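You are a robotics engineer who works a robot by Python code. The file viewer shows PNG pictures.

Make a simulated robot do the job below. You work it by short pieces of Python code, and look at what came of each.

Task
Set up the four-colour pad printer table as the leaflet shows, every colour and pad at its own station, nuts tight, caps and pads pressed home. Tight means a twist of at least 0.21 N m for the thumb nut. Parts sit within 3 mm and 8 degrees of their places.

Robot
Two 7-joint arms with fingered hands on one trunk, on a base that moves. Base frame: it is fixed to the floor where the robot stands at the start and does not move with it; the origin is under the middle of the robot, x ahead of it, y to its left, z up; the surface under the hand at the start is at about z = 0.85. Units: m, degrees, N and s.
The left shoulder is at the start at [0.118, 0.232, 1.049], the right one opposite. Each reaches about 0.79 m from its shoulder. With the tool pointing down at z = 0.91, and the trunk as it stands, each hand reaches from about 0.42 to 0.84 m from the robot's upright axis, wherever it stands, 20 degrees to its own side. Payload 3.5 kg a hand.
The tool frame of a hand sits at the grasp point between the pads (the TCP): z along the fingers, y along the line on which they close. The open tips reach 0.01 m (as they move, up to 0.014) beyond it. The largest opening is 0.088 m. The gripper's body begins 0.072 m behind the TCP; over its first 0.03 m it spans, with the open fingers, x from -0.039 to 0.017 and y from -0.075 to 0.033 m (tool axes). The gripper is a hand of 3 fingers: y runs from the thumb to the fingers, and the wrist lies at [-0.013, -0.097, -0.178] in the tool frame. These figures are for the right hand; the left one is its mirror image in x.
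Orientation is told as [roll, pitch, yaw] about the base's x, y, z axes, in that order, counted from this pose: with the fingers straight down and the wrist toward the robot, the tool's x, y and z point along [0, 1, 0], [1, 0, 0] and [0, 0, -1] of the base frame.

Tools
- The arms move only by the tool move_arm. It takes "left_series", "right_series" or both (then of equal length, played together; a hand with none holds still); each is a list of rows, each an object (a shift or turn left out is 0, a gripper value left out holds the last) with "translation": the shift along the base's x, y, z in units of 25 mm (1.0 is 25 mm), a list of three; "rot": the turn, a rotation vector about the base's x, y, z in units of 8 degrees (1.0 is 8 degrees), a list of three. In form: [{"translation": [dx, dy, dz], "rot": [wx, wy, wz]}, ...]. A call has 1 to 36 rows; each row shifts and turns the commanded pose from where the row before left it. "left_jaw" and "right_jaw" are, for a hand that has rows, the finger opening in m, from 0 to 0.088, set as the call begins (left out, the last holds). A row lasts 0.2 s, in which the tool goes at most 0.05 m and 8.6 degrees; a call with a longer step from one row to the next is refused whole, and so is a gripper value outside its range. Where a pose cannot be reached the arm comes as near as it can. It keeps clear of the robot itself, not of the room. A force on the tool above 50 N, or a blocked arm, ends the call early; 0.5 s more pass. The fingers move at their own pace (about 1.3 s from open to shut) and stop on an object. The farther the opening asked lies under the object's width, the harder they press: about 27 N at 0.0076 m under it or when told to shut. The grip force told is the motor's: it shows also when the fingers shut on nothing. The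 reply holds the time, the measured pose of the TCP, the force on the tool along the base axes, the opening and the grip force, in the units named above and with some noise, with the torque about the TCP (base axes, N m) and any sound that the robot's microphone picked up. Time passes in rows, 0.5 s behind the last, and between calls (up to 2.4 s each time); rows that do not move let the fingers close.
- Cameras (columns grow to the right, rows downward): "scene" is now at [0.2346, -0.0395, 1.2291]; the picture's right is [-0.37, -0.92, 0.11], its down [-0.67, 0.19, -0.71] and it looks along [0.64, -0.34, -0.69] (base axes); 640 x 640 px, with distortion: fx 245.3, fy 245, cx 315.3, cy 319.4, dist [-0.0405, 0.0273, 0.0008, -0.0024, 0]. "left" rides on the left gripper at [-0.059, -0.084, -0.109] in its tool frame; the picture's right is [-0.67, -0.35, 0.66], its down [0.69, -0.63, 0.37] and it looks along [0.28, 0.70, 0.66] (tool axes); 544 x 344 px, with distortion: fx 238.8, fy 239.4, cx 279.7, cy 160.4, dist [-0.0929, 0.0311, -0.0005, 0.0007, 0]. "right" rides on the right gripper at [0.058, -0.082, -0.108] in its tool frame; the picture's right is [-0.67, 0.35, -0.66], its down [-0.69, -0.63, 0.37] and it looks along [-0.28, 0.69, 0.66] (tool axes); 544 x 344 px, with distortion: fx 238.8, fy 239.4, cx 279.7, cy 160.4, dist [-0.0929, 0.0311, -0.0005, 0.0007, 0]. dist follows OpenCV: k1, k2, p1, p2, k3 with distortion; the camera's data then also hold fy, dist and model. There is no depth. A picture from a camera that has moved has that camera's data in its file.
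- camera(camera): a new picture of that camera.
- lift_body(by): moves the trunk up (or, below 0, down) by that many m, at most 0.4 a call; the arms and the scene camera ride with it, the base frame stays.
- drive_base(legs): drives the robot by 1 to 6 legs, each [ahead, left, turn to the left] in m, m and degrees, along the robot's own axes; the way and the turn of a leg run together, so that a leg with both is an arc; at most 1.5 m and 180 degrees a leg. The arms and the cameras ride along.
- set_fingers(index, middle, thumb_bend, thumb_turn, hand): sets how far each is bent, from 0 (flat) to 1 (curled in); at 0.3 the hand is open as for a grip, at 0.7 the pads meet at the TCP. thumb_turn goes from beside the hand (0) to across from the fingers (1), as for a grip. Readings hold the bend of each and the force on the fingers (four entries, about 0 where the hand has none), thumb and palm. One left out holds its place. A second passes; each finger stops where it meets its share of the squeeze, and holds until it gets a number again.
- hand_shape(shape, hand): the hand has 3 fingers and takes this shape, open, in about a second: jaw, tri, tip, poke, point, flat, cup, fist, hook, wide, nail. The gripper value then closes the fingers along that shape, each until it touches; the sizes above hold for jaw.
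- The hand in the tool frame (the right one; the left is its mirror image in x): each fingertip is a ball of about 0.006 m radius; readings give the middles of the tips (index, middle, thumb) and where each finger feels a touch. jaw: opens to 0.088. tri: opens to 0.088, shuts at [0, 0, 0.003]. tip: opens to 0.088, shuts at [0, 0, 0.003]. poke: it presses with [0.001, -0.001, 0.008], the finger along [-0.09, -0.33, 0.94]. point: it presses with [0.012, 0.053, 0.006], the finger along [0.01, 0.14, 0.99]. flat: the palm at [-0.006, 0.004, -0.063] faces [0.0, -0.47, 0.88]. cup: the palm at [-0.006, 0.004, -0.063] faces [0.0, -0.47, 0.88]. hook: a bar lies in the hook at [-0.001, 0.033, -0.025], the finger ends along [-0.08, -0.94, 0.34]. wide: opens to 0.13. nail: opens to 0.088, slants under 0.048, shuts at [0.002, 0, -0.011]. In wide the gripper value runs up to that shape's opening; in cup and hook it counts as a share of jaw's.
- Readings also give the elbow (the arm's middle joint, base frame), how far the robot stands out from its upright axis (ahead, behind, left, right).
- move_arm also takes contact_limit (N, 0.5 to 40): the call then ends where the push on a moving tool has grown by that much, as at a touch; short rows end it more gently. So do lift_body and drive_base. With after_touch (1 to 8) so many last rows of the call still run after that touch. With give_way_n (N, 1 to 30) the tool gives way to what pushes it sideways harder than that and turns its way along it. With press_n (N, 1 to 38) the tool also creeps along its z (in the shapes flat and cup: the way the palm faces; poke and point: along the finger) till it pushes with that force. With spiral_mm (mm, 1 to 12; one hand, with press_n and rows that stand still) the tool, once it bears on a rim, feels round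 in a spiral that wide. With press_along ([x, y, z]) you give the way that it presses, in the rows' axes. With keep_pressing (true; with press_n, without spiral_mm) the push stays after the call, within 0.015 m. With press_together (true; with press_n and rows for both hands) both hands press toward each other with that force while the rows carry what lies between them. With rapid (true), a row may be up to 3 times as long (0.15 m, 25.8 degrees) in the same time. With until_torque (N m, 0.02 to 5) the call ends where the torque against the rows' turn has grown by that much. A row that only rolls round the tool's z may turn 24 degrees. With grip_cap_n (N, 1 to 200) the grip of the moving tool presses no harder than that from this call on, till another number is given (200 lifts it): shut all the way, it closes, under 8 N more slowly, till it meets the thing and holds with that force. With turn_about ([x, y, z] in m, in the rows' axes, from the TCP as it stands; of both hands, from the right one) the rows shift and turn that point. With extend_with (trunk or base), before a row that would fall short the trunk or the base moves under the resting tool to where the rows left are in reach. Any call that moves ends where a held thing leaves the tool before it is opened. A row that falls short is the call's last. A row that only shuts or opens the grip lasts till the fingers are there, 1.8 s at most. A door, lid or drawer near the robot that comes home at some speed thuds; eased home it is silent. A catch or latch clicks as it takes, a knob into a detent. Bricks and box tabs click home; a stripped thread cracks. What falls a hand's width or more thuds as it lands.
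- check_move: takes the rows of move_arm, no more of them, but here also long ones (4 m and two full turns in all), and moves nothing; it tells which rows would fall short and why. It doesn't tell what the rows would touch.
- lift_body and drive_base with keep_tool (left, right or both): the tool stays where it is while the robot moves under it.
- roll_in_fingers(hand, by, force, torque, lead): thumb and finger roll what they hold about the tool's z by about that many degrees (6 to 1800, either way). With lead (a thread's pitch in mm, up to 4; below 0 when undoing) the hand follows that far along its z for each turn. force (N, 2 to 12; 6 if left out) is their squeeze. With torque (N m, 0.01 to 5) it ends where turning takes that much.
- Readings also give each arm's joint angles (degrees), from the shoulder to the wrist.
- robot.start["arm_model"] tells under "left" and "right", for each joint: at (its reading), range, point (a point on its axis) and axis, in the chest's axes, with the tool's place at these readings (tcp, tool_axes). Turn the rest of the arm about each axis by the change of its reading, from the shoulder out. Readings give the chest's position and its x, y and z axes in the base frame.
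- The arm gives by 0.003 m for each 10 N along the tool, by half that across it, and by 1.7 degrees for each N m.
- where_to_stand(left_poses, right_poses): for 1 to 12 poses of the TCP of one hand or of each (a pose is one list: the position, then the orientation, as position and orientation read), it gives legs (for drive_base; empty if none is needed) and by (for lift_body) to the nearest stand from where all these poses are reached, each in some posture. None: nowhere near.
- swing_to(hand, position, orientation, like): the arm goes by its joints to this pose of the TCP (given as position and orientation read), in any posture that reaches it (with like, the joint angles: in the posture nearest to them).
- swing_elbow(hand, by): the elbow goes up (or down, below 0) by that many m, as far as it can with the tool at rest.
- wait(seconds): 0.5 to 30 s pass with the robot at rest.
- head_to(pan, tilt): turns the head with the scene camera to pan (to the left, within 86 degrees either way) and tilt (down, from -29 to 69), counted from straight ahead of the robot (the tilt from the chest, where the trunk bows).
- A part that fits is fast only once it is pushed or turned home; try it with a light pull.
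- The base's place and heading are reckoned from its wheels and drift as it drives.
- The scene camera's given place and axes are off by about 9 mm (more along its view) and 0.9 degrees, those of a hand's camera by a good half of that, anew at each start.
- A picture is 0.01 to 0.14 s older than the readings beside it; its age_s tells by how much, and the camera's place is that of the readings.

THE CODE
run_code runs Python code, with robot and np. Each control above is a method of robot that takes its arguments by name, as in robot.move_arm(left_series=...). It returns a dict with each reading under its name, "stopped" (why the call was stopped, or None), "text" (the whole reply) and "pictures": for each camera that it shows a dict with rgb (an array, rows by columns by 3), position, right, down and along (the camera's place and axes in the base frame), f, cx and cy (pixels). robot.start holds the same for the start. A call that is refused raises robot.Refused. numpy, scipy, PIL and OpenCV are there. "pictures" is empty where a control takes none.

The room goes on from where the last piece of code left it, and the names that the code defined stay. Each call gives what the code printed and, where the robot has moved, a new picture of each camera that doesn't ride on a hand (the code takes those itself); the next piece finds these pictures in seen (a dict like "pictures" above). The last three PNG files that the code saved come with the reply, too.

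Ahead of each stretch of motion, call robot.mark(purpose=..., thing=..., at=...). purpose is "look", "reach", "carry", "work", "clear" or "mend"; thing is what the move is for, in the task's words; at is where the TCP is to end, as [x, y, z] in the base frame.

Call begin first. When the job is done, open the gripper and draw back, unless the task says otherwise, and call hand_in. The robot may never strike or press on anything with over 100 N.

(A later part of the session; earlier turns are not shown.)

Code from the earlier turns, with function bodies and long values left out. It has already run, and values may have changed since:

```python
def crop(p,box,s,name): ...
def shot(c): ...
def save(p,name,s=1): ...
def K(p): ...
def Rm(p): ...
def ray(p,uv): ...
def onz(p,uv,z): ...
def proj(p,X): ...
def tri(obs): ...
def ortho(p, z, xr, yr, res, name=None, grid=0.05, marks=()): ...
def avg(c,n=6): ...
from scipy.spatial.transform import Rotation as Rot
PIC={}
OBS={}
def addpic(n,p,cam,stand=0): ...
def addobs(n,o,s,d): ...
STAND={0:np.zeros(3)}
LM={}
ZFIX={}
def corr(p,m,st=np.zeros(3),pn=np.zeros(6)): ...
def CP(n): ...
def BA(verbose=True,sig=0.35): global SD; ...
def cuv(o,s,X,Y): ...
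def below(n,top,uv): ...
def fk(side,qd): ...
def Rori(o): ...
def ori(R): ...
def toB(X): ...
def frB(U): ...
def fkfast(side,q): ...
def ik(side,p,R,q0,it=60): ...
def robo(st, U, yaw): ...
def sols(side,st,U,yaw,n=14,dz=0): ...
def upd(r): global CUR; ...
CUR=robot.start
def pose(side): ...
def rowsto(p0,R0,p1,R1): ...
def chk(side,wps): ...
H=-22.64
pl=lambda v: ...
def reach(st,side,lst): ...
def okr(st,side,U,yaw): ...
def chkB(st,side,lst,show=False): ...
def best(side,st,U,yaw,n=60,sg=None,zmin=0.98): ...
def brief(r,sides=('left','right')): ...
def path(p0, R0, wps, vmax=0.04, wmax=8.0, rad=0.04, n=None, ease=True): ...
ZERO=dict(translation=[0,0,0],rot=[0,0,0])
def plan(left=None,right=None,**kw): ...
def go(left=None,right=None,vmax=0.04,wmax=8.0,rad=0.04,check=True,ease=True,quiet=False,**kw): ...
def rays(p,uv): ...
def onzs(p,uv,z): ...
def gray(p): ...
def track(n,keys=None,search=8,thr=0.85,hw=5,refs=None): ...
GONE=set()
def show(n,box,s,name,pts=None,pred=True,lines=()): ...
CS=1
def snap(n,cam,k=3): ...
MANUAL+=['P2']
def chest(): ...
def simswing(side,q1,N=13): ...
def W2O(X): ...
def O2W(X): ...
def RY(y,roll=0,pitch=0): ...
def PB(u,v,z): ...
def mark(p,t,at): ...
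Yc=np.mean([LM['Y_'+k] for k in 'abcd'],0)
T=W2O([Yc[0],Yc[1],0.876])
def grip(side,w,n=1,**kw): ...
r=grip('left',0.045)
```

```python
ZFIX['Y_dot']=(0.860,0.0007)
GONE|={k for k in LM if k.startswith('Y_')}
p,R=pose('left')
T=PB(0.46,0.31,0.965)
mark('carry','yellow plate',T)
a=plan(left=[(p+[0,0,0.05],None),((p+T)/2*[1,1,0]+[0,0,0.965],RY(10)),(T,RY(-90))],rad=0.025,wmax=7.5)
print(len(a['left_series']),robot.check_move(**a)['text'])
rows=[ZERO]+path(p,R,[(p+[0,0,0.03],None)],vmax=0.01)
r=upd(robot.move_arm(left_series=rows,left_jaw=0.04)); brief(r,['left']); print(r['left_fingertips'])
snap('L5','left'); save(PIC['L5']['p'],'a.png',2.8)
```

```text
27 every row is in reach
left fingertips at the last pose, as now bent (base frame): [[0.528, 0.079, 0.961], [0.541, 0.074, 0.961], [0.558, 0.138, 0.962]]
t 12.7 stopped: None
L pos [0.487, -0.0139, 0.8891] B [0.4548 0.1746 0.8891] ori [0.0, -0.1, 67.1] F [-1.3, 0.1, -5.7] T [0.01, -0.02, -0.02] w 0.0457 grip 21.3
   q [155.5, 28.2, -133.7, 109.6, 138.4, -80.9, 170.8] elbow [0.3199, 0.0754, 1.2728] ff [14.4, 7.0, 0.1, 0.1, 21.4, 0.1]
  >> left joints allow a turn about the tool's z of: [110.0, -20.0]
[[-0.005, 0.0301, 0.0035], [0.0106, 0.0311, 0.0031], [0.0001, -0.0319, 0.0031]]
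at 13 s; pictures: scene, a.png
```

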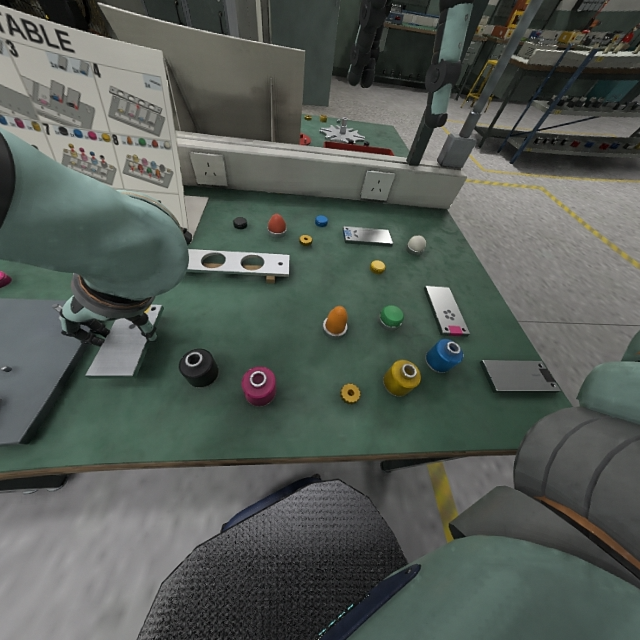

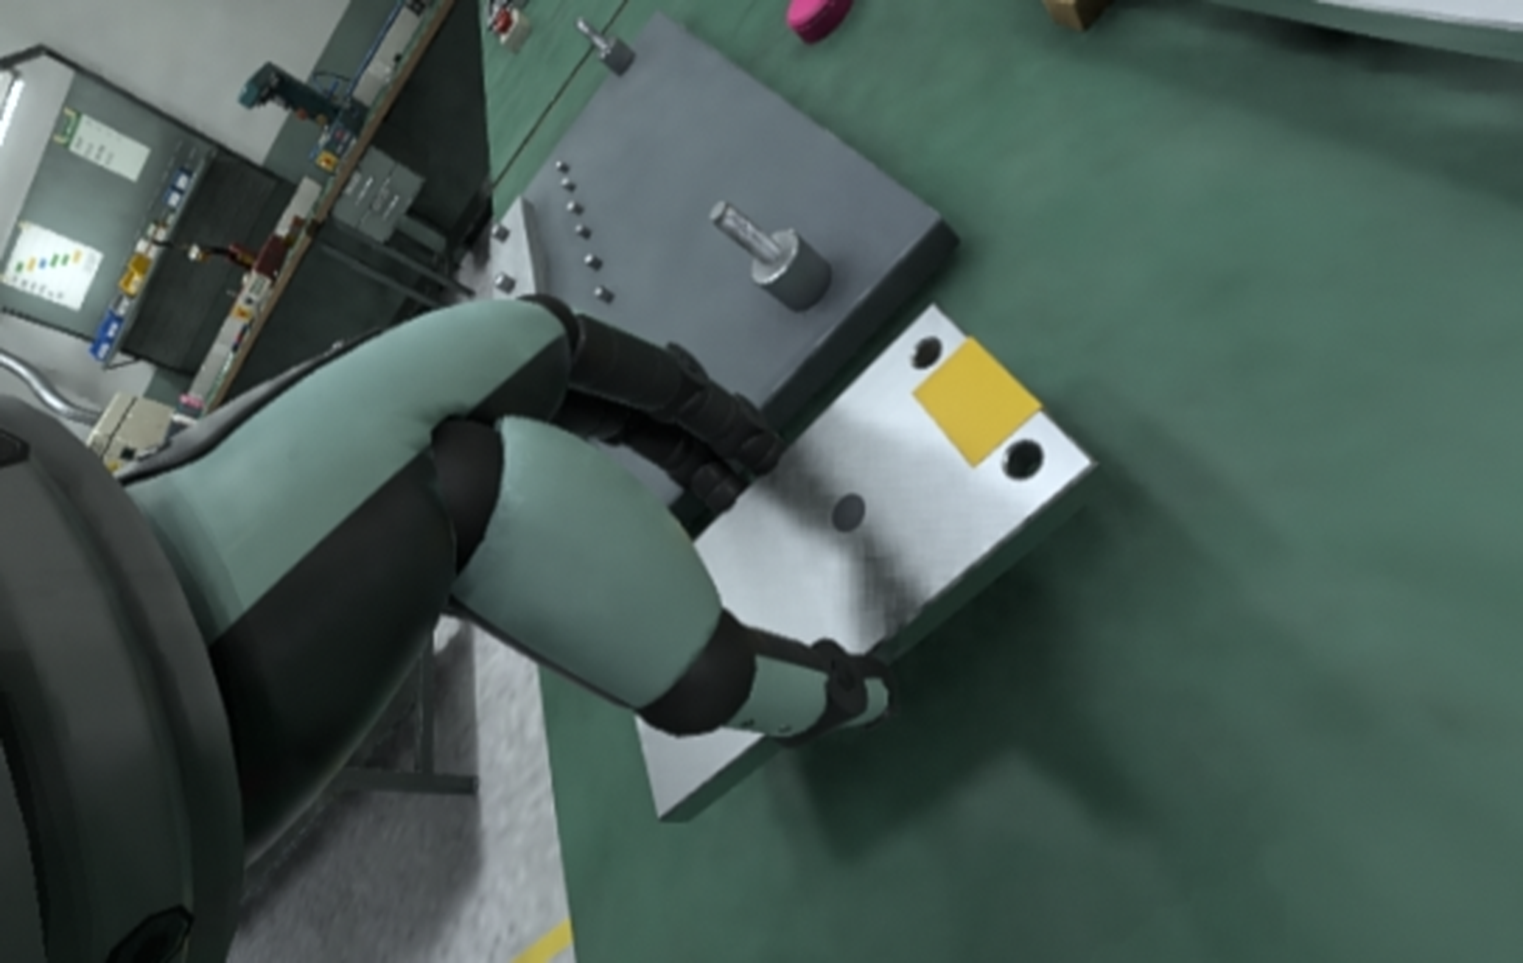

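```python
p,R=pose('left')
r=go(left=[(p+[0,0,0.035],None),((p+T)/2*[1,1,0]+[0,0,0.965],RY(10)),(T,RY(-90))],rad=0.025,wmax=7.5)
snap('L6','left'); 
Mc=np.mean([LM['M_'+k] for k in 'abcd'],0); Mh=W2O([Mc[0],Mc[1],0.955]); print(toB(Mc))
C,c=chest(); q1,pts=ik('right',C.T@(Mh-c),C.T@RY(89),[125,132,-105,109,150,-90,-40]); print(q1)
mark('reach','magenta plate',W2O([Mc[0],Mc[1],0.86]))
try:
    r=upd(robot.swing_to(hand='right',position=[float(v) for v in Mh],orientation=[float(v) for v in ori(RY(89))],like=[float(v) for v in (q1 if q1 is not None else [132,132,-109,109,158,-97,-34])])); brief(r)
    snap('R2','right'); OBS['R2']=track('R2',search=12); show('R2',(0,0,544,344),2.8,'b.png')
except robot.Refused as e: print('refused',e)
OBS['L6']=track('L6',search=10,refs=MANUAL+['L2']); show('L6',(0,0,544,344),2.8,'a.png')
```

```text
t 19.4 stopped: None
L pos [0.5462, 0.1087, 0.9645] B [0.4623 0.3106 0.9645] ori [0.2, 0.0, -111.1] F [0.1, -0.3, -6.1] T [-0.04, -0.01, 0.0] w 0.0465 grip 23.6
   q [82.0, 59.6, -31.5, 79.9, 163.7, -132.5, -15.9] elbow [0.3542, 0.3072, 1.0194] ff [14.0, 6.0, 0.0, 0.0, 20.0, 0.0]
  >> left joints allow a turn about the tool's z of: [0.0, -210.0]
[ 0.5509 -0.3717  0.8592]
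None
t 24.2 stopped: None
L pos [0.5458, 0.1061, 0.9646] B [0.4629 0.308  0.9646] ori [0.2, 0.0, -111.1] F [-0.1, -0.1, -5.4] T [-0.06, 0.02, 0.02] w 0.0464 grip 22.8
   q [81.8, 59.5, -31.5, 79.8, 163.6, -132.5, -16.0] elbow [0.3542, 0.3072, 1.0194] ff [13.7, 6.5, 0.0, 0.0, 20.4, 0.1]
R pos [0.3662, -0.5581, 0.9535] B [ 0.5528 -0.3741  0.9535] ori [0.1, -0.2, 66.2] F [0.3, 0.0, -1.1] T [0.0, 0.0, 0.01] w 0.0878 grip 0.0
   q [126.2, 131.4, -104.7, 109.6, 162.2, -95.2, -36.4] elbow [0.0489, -0.6357, 1.0969] ff [0.1, 0.0, 0.0, 0.0, 0.1, 0.1]
at 24 s; pictures: scene, b.png, a.png
```

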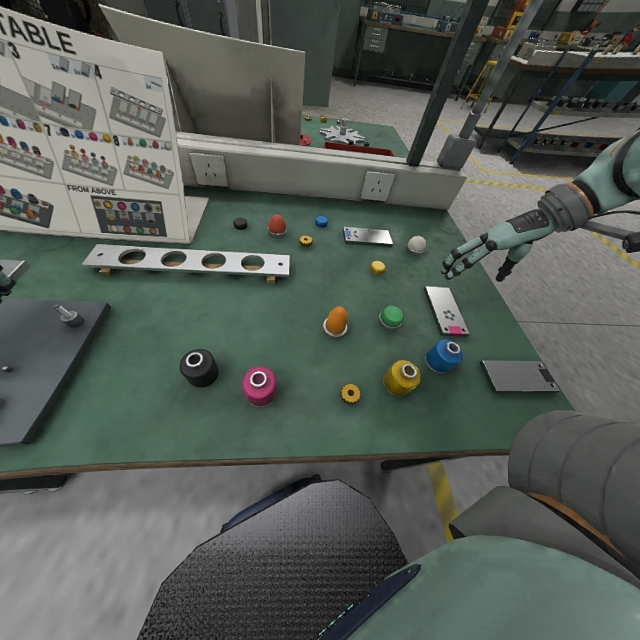

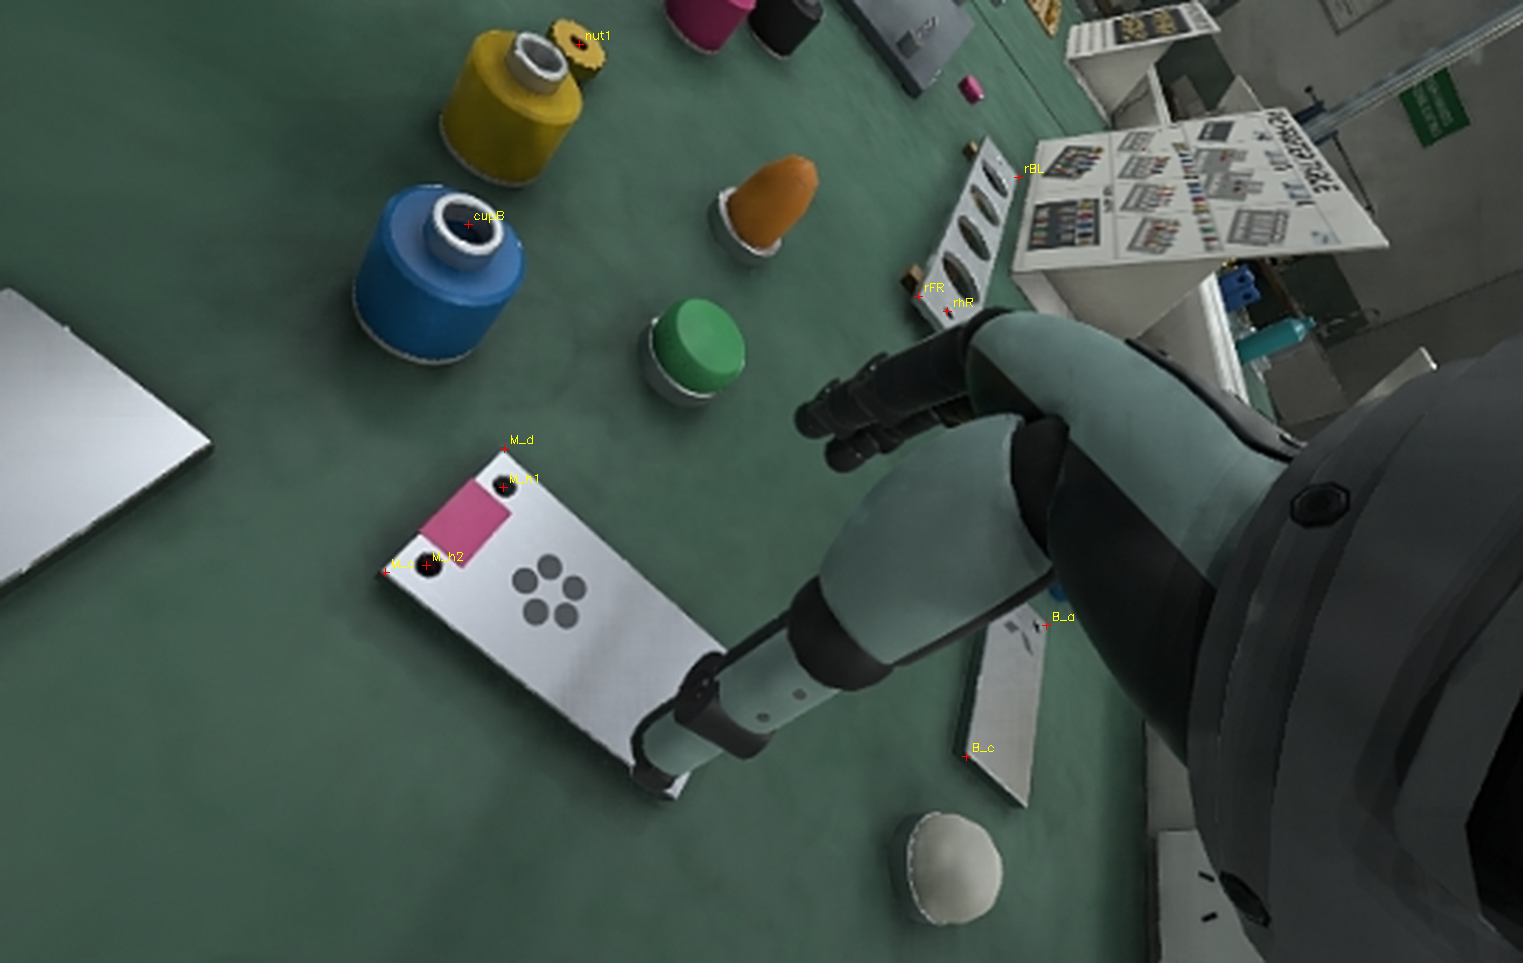

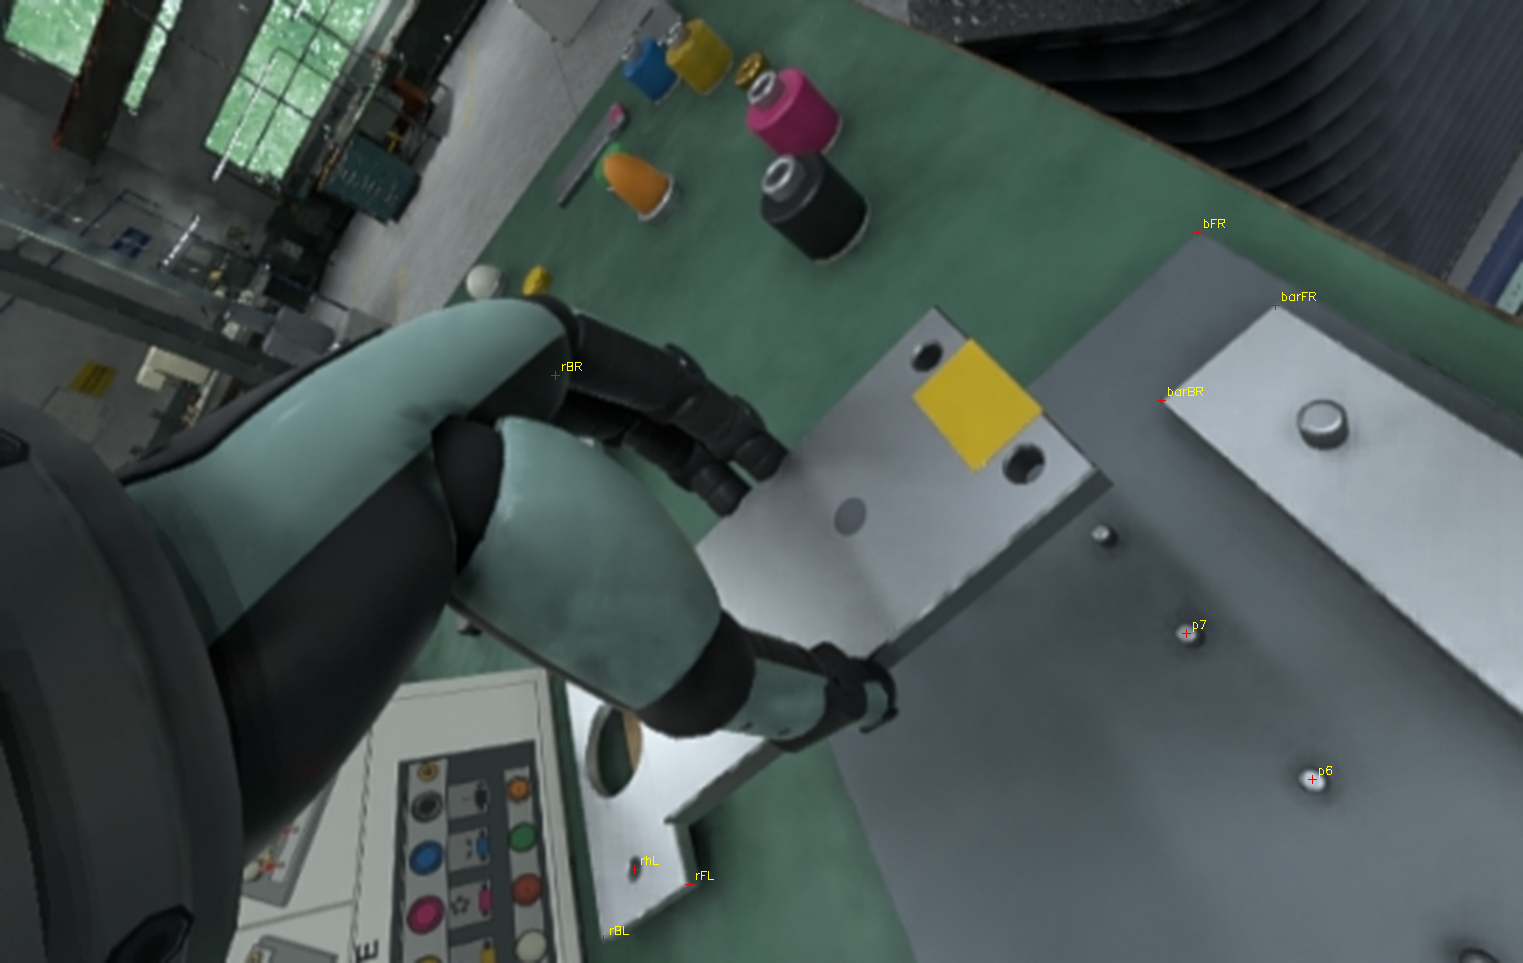

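```python
OBS['L6'].pop('rBR',None)
addobs('L6',(0,0),2.8,dict(p8=(1100,533),g4=(1324,417),cupK=(779,175),cupM=(764,87)))
addobs('R2',(0,0),2.8,dict(M_b=(677,796),K_a=(211,441),K_b=(7,289),cupY=(541,58),B_d=(1027,807),M_h1=(505,486),M_h2=(428,565)))
BA()
for k in LM:
    if k[0] in 'MKpsg' or k in('bBR','barBR','rhL','rhR','cupK','nut1','capM'): print(k,toB(LM[k]),(SD[k]*1000).round(1))
for n in ['L0','L1','L2','L3','L5','L6','R0','R1','R2']: print(n,PIC[n]['p']['position'],PIC[n]['p']['age_s'])
for s in ['left','right']:
    p,R=pose(s); q=shot(s); print(s,R.T@(q['position']-p),(Rm(q)@R).round(4))
```

```text
scene [-3.0465 -1.9287 -3.6042] [0.2323 0.1398 1.0373] sd [0.6748 0.7388 0.8164] [0.0849 0.0949 0.0856]
left [ 1.2336  2.3649 -1.2877] [-0.4768 -0.0084 -0.081 ] sd [0.5996 0.4828 0.6057] [0.0914 0.084  0.083 ]
right [  2.2034   3.6683 -15.6886] [ 0.2029 -0.3483 -0.2829] sd [0.7944 0.7633 0.9861] [0.0993 0.0993 0.0869]
stand 1 [-0.2099  1.3471] 0.03626197242128292
P0 rms 0.30 [] [-0.1  0.   0.1] [-0.01  0.01 -0.01]
P1 rms 0.33 [] [ 0.2 -0.  -0.1] [ 0.    0.01 -0.02]
L0 rms 0.23 [] [-0.3 -0.  -0. ] [ 0.01  0.11 -0.06]
R0 rms 0.38 [] [ 0.2  0.  -0.4] [ 0.08  0.05 -0.02]
P2 rms 0.34 [] [-0.   0.1 -0. ] [ 0.01 -0.03  0.01]
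L1 rms 0.22 [] [-0.  -0.   0.1] [ 0.04  0.01 -0.05]
R1 rms 0.29 [] [-0.4 -0.1  0.4] [-0.02 -0.01  0.09]
L2 rms 0.34 [] [ 1.1 -0.  -0.1] [-0.02 -0.14  0.01]
L3 rms 0.39 [] [-0.5  0.2 -0.1] [-0.05  0.04  0.08]
L6 rms 0.34 [] [ 0.2 -0.2  0. ] [-0.16 -0.02  0.05]
R2 rms 0.30 [] [-0.   0.1  0. ] [ 0.   -0.05 -0.02]
bBR [0.5352 0.2486 0.8652] [0.7 0.7 0.8]
barBR [0.3756 0.293  0.8781] [0.6 0.6 0.8]
capM [0.5805 0.4367 0.8626] [1.  0.8 1. ]
cupK [0.4139 0.0718 0.9009] [0.7 0.6 0.8]
g1 [0.3557 0.5565 0.8869] [0.9 0.9 0.9]
g2 [0.3556 0.481  0.8869] [0.8 0.8 0.9]
g3 [0.3558 0.4048 0.8869] [0.7 0.7 0.9]
g4 [0.3553 0.3291 0.887 ] [0.6 0.6 0.8]
nut1 [ 0.3796 -0.1488  0.865 ] [1.  0.8 0.9]
p1 [0.4135 0.5744 0.8734] [1.  1.  0.8]
p2 [0.4143 0.5394 0.8733] [1.  0.9 0.8]
p3 [0.4139 0.4987 0.8733] [0.8 0.8 0.8]
p4 [0.4138 0.463  0.8733] [0.7 0.7 0.8]
p5 [0.4137 0.4231 0.8733] [0.7 0.7 0.8]
p6 [0.4136 0.387  0.8733] [0.6 0.6 0.8]
p7 [0.4138 0.347  0.8733] [0.6 0.6 0.8]
p8 [0.4138 0.3111 0.8734] [0.6 0.6 0.8]
rhL [0.6464 0.3052 0.8693] [0.8 0.8 0.8]
rhR [ 0.644  -0.0347  0.8694] [0.9 0.9 0.8]
sL [0.4906 0.6115 0.9077] [1.1 1.1 0.8]
sR [0.4917 0.2731 0.9078] [0.6 0.6 0.7]
K_a [ 0.4365 -0.3991  0.8597] [1.3 1.  0.7]
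K_b [ 0.3813 -0.3994  0.8595] [1.4 1.  0.7]
K_c [ 0.3805 -0.5182  0.8597] [1.7 1.5 0.7]
K_d [ 0.4361 -0.5185  0.8597] [1.7 1.6 0.7]
K_h1 [ 0.4269 -0.5108  0.8597] [1.6 1.6 0.7]
K_h2 [ 0.3908 -0.5104  0.8597] [1.6 1.5 0.7]
M_a [ 0.6117 -0.3458  0.8597] [1.3 1.2 0.7]
M_b [ 0.6105 -0.4002  0.8598] [1.3 1.1 0.7]
M_c [ 0.4924 -0.3982  0.8597] [1.3 1.1 0.7]
M_d [ 0.4928 -0.3419  0.8596] [1.2 1.  0.7]
M_h1 [ 0.5015 -0.3526  0.8597] [1.2 1.  0.7]
M_h2 [ 0.5002 -0.3889  0.8597] [1.3 1.1 0.7]
L0 [0.41   0.2107 1.2607] 0.116
L1 [0.4091 0.0968 1.2594] 0.112
L2 [ 0.5151 -0.1139  1.0339] 0.121
L3 [ 0.5109 -0.1136  0.9686] 0.124
L5 [ 0.5097 -0.1142  0.9988] 0.122
L6 [0.5212 0.2081 1.072 ] 0.13
R0 [ 0.3402 -0.1428  1.2817] 0.103
R1 [ 0.34   -0.2535  1.281 ] 0.132
R2 [ 0.2804 -0.6087  1.0602] 0.104
left [-0.0577 -0.0849 -0.1085] [[-0.6698 -0.3481  0.6559]
 [ 0.6861 -0.628   0.3673]
 [ 0.284   0.6961  0.6594]]
right [ 0.0583 -0.0805 -0.1069] [[-0.6688  0.3493 -0.6563]
 [-0.686  -0.6303  0.3636]
 [-0.2866  0.6933  0.6612]]
at 24 s; pictures: none, as the robot has not moved
```

```python
def pick_plate(side,c,yaw,name,via=None):
    T=W2O([c[0],c[1],0.869])
    r=go(**{side:(via or [])+[(T+[0,0,0.035],RY(yaw)),(T,None)],side+'_jaw':0.072},vmax=0.03)
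    if not r: return
    r=go(**{side:[(T+[0,0,-0.012],RY(yaw))]},vmax=0.003,ease=False,contact_limit=2.0)
    return r
Mc=np.mean([LM['M_'+k] for k in 'abcd'],0)
r=pick_plate('right',Mc,88.4,'magenta plate')
snap('R3','right'); OBS['R3']=track('R3',search=10,refs=MANUAL+['R2']); show('R3',(0,0,544,344),2.8,'a.png')
```

```text
t 26.0 stopped: None
R pos [0.3668, -0.5563, 0.8701] B [ 0.5527 -0.3722  0.8701] ori [-0.1, 0.5, 65.7] F [-0.3, -0.4, -0.8] T [-0.04, -0.02, -0.02] w 0.074 grip 0.0
   q [125.6, 131.3, -119.6, 112.4, 152.1, -78.5, -50.1] elbow [0.0501, -0.6371, 1.0955] ff [0.1, 0.0, 0.0, 0.0, 0.0, 0.0]
  >> right joints allow a turn about the tool's z of: [90.0, -30.0]
t 27.7 stopped: stopped in row 5 (right hand): the force on the tool changed by as much as was asked; the commanded pose now lies on the row's line, as far along as the tool got
R pos [0.3671, -0.5555, 0.8602] B [ 0.5526 -0.3714  0.8602] ori [-0.1, -0.1, 65.7] F [-0.7, 0.0, 1.0] T [0.01, 0.02, 0.04] w 0.0731 grip 0.1
   q [125.4, 131.1, -121.6, 112.2, 151.9, -76.5, -52.6] elbow [0.0501, -0.6371, 1.0955] ff [0.0, 0.1, 0.1, 0.0, 0.1, 0.1]
  >> right joints allow a turn about the tool's z of: [90.0, -30.0]
  >> stopped in row 5 (right hand): the force on the tool changed by as much as was asked; the commanded pose now lies on the row's line, as far along as the tool got
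at 28 s; pictures: scene, a.png
```

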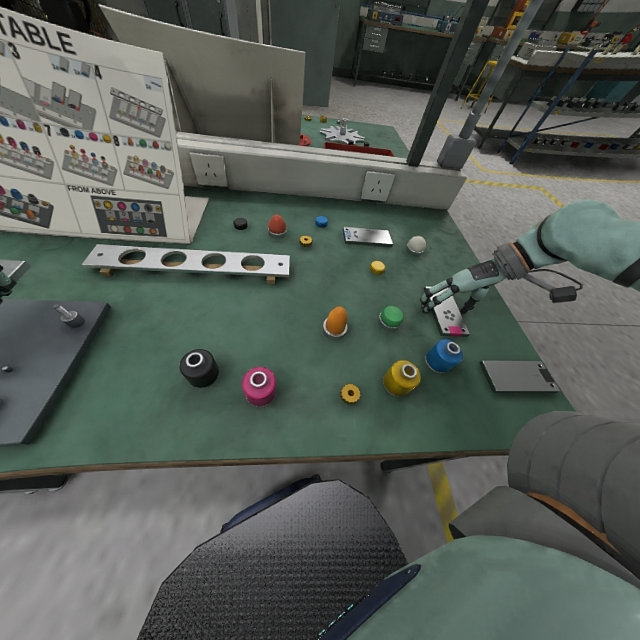

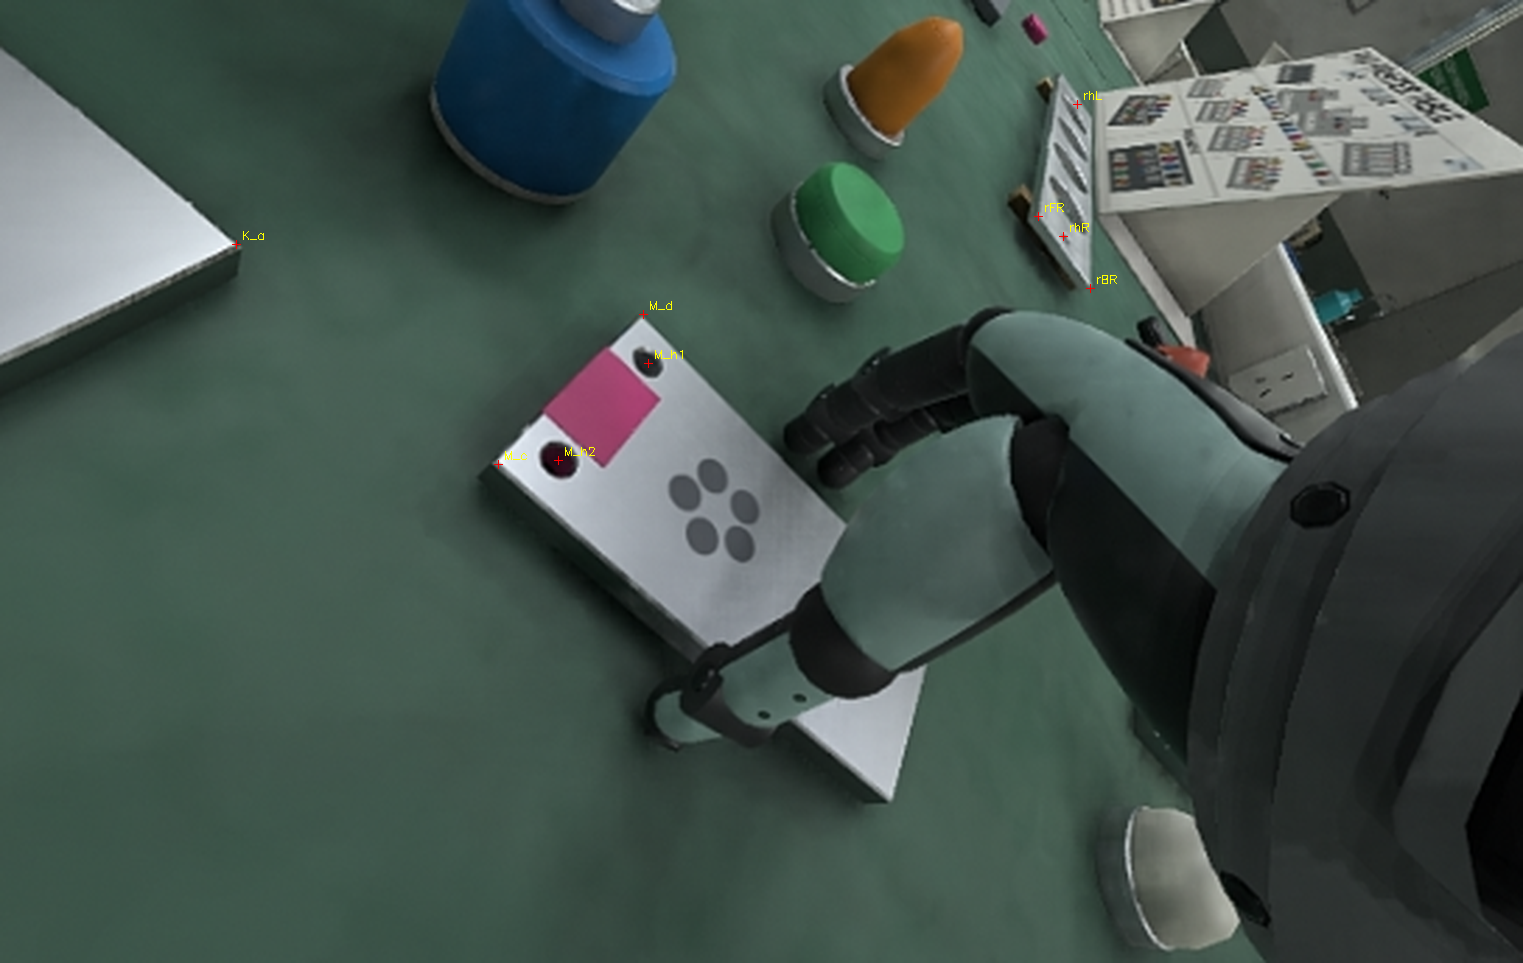

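```python
addobs('R3',(0,0),2.8,dict(M_b=(892,799)))
for k in ['rhL','rhR']: OBS['R3'].pop(k,None)
r=grip('right',0.04,n=3)
snap('R4','right')
GONE|={k for k in LM if k.startswith('M_')}
p,R=pose('right'); T=PB(0.48,0.0,0.975)
mark('carry','magenta plate',T)
if r['right_finger_force']>12 and r['right_width']>0.04:
    r=go(right=[(p+[0,0,0.02],None)],vmax=0.01,ease=False)
    if r['right_contact_force'][2]<-3:
        r=go(right=[(np.r_[p[:2],0.975],None),(T,RY(90))],rad=0.05,vmax=0.035)
snap('R5','right'); save(PIC['R4']['p'],'a.png',2); save(PIC['R5']['p'],'b.png',2)
```

```text
t 29.4 stopped: None
R pos [0.3669, -0.5558, 0.8603] B [ 0.5526 -0.3717  0.8603] ori [0.0, -0.1, 65.8] F [-1.2, 0.0, 0.6] T [0.0, -0.03, 0.01] w 0.0445 grip 19.7
   q [125.4, 131.0, -121.6, 112.1, 152.1, -76.7, -52.7] elbow [0.053, -0.6363, 1.0901] ff [14.7, 9.4, 0.0, 0.1, 23.6, 0.1]
  >> right joints allow a turn about the tool's z of: [90.0, -30.0]
   tips [[0.0056, 0.0298, 0.004], [-0.0096, 0.03, 0.0031], [-0.0001, -0.033, 0.0027]]
t 31.0 stopped: None
R pos [0.3645, -0.5566, 0.8807] B [ 0.5507 -0.3734  0.8807] ori [0.0, -0.1, 65.8] F [0.1, 0.1, -5.1] T [0.02, 0.04, -0.02] w 0.0454 grip 19.9
   q [124.6, 131.9, -117.0, 112.5, 153.9, -80.5, -49.1] elbow [0.0452, -0.6353, 1.0941] ff [12.9, 7.2, 0.1, 0.0, 20.0, 0.0]
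  >> right joints allow a turn about the tool's z of: [90.0, -20.0]
t 35.2 stopped: None
R pos [0.4445, -0.1841, 0.9741] B [0.4811 0.0012 0.9741] ori [-0.2, 0.0, 67.3] F [0.0, -0.5, -5.4] T [0.0, 0.04, 0.01] w 0.046 grip 21.2
   q [131.6, 75.7, -96.2, 125.7, 124.2, -49.5, 19.4] elbow [0.2977, -0.5413, 1.1929] ff [12.6, 7.7, 0.2, 0.1, 20.3, 0.1]
  >> right joints allow a turn about the tool's z of: [140.0, -60.0]
at 35 s; pictures: scene, a.png, b.png
```

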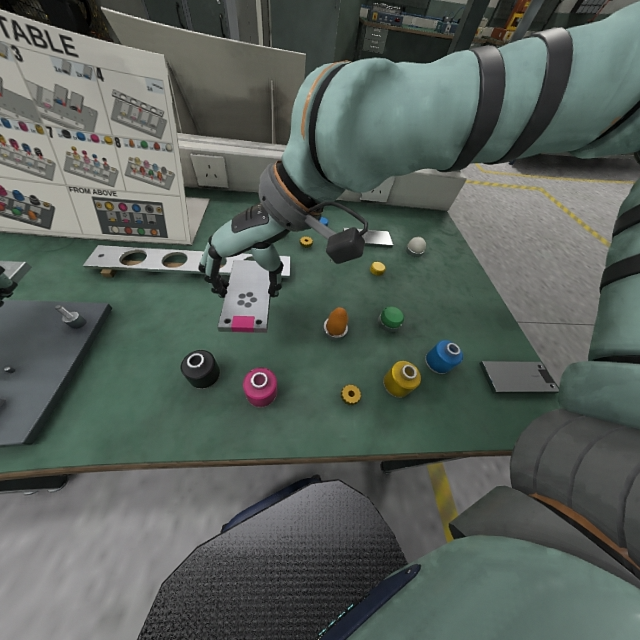

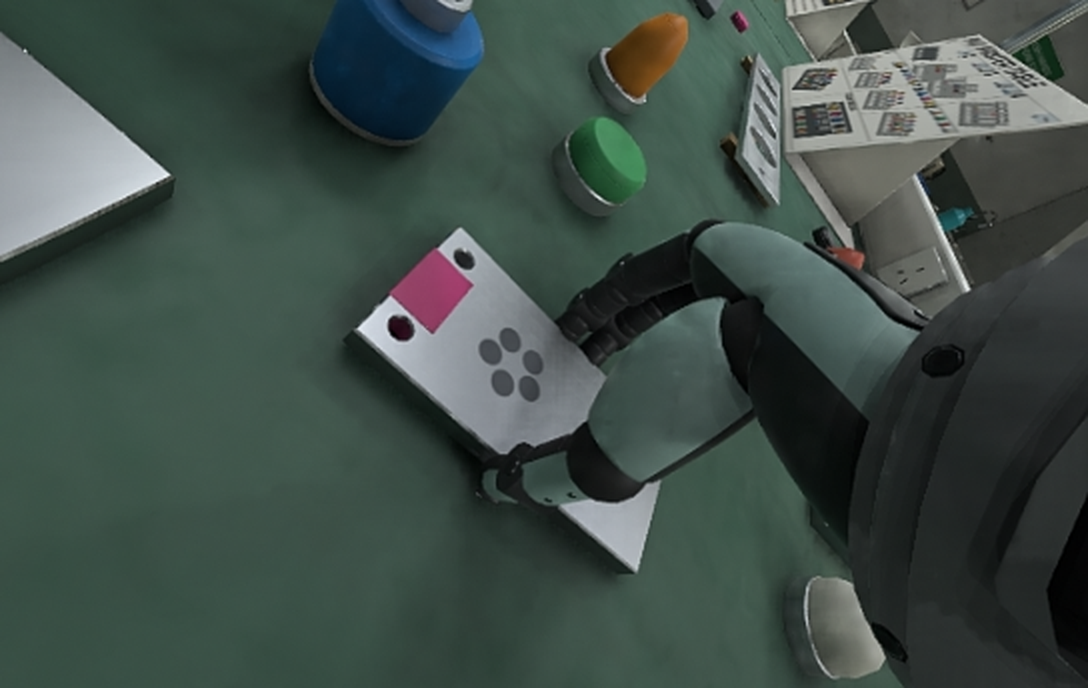

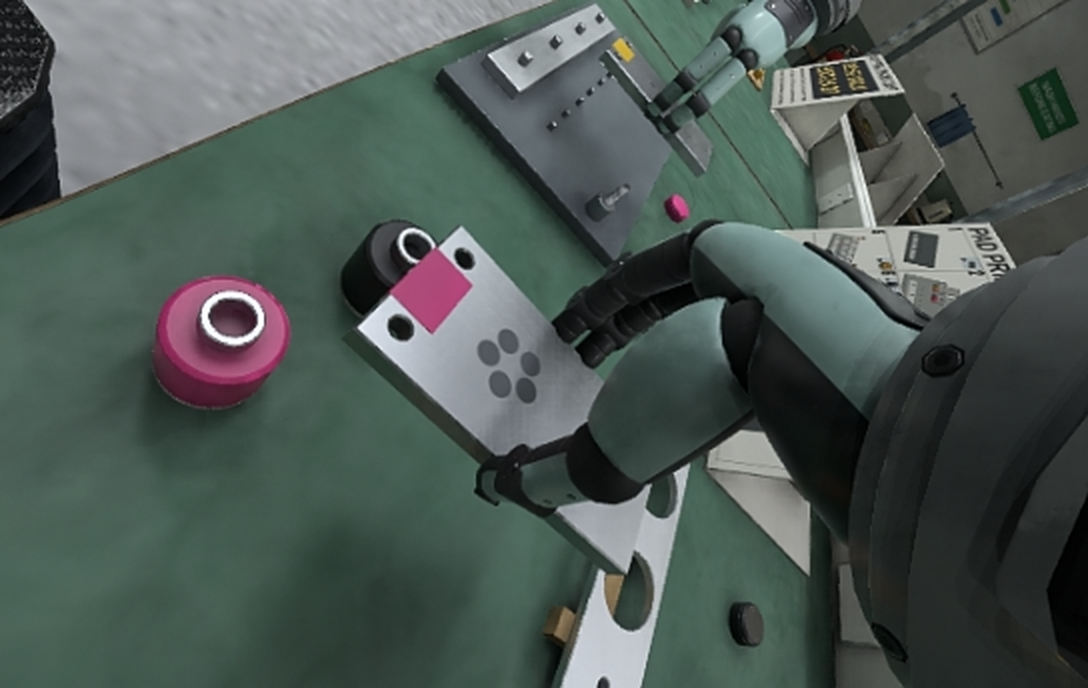

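```python
OBS['R5']=track('R5',search=8,refs=MANUAL+['R2'],thr=0.9)
def drive_to(u,v,h,purpose,thing,at,**kw):
    global CS
    x,y,hd=CUR['robot x, y, heading']; T=W2O(frB((u,v,0))); d=Rot.from_euler('z',-hd,degrees=True).apply(T-[x,y,0])
    dh=h+H-np.degrees(STAND[CS][2])-hd
    if abs(dh)<0.6: dh=0
    if dh:
        a=np.radians(dh); V=np.array([[np.sin(a),-(1-np.cos(a))],[1-np.cos(a),np.sin(a)]])/a; d[:2]=np.linalg.solve(V,d[:2])
    mark(purpose,thing,at)
    r=upd(robot.drive_base(legs=[[float(d[0]),float(d[1]),float(dh)]],**kw))
    n=max(STAND)+1; STAND[n]=STAND[CS].copy(); CS=n
    print('leg',d[:2],dh,'->',r['robot x, y, heading'],r['stopped']); 
    for l in r['text'].split('\n'):
        if not l.startswith(('time_s','left_','right_','trunk travel','robot x','stands out','chest','head pan')): print('  >>',l)
    return r
r=drive_to(0.05,0.14,22.64,'carry','yellow plate',PB(0.465,0.557,0.965))
r=upd(robot.head_to(pan=15,tilt=42)); brief(r)
snap('P4','scene');snap('L7','left');snap('R6','right')
for n in ['P4','L7','R6']: OBS[n]=track(n,search=12,refs=MANUAL+['L2','L6','R2'],thr=0.88); print(n,list(OBS[n]))
show('L7',(0,0,544,344),2.8,'a.png');show('R6',(0,0,544,344),2.8,'b.png');show('P4',(120,150,480,420),4,'c.png')
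```

```text
leg [0.1001 0.2202] 0 -> [0.102, 0.108, -0.3] None
t 39.1 stopped: None
L pos [0.6484, 0.3265, 0.9657] B [0.4728 0.5509 0.9657] ori [0.1, -0.2, -111.2] F [-0.9, -0.1, -4.8] T [0.0, -0.02, 0.04] w 0.0468 grip 23.9
   q [81.4, 59.5, -31.4, 80.1, 163.3, -132.3, -16.1] elbow [0.4607, 0.5269, 1.0208] ff [14.1, 7.5, 0.1, 0.0, 21.6, 0.0]
R pos [0.547, 0.0344, 0.9754] B [0.4916 0.2423 0.9754] ori [-0.2, 0.0, 67.2] F [0.4, -0.2, -5.2] T [0.0, 0.0, 0.01] w 0.046 grip 20.7
   q [131.6, 75.6, -96.2, 125.6, 124.2, -49.5, 19.5] elbow [0.4012, -0.3206, 1.1958] ff [12.6, 7.8, 0.0, 0.0, 20.4, 0.0]
P4 ['bFR', 'barBL', 'barBR', 'barFL', 'barFR', 'capM', 'cupK', 'g2', 'p3', 'p4', 'p6', 'p8', 'rFL']
L7 ['bFR', 'barBL', 'barBR', 'barFR']
R6 ['barBL', 'barBR', 'barFL', 'barFR', 'rBL']
at 39 s; pictures: scene, a.png, b.png, c.png
```

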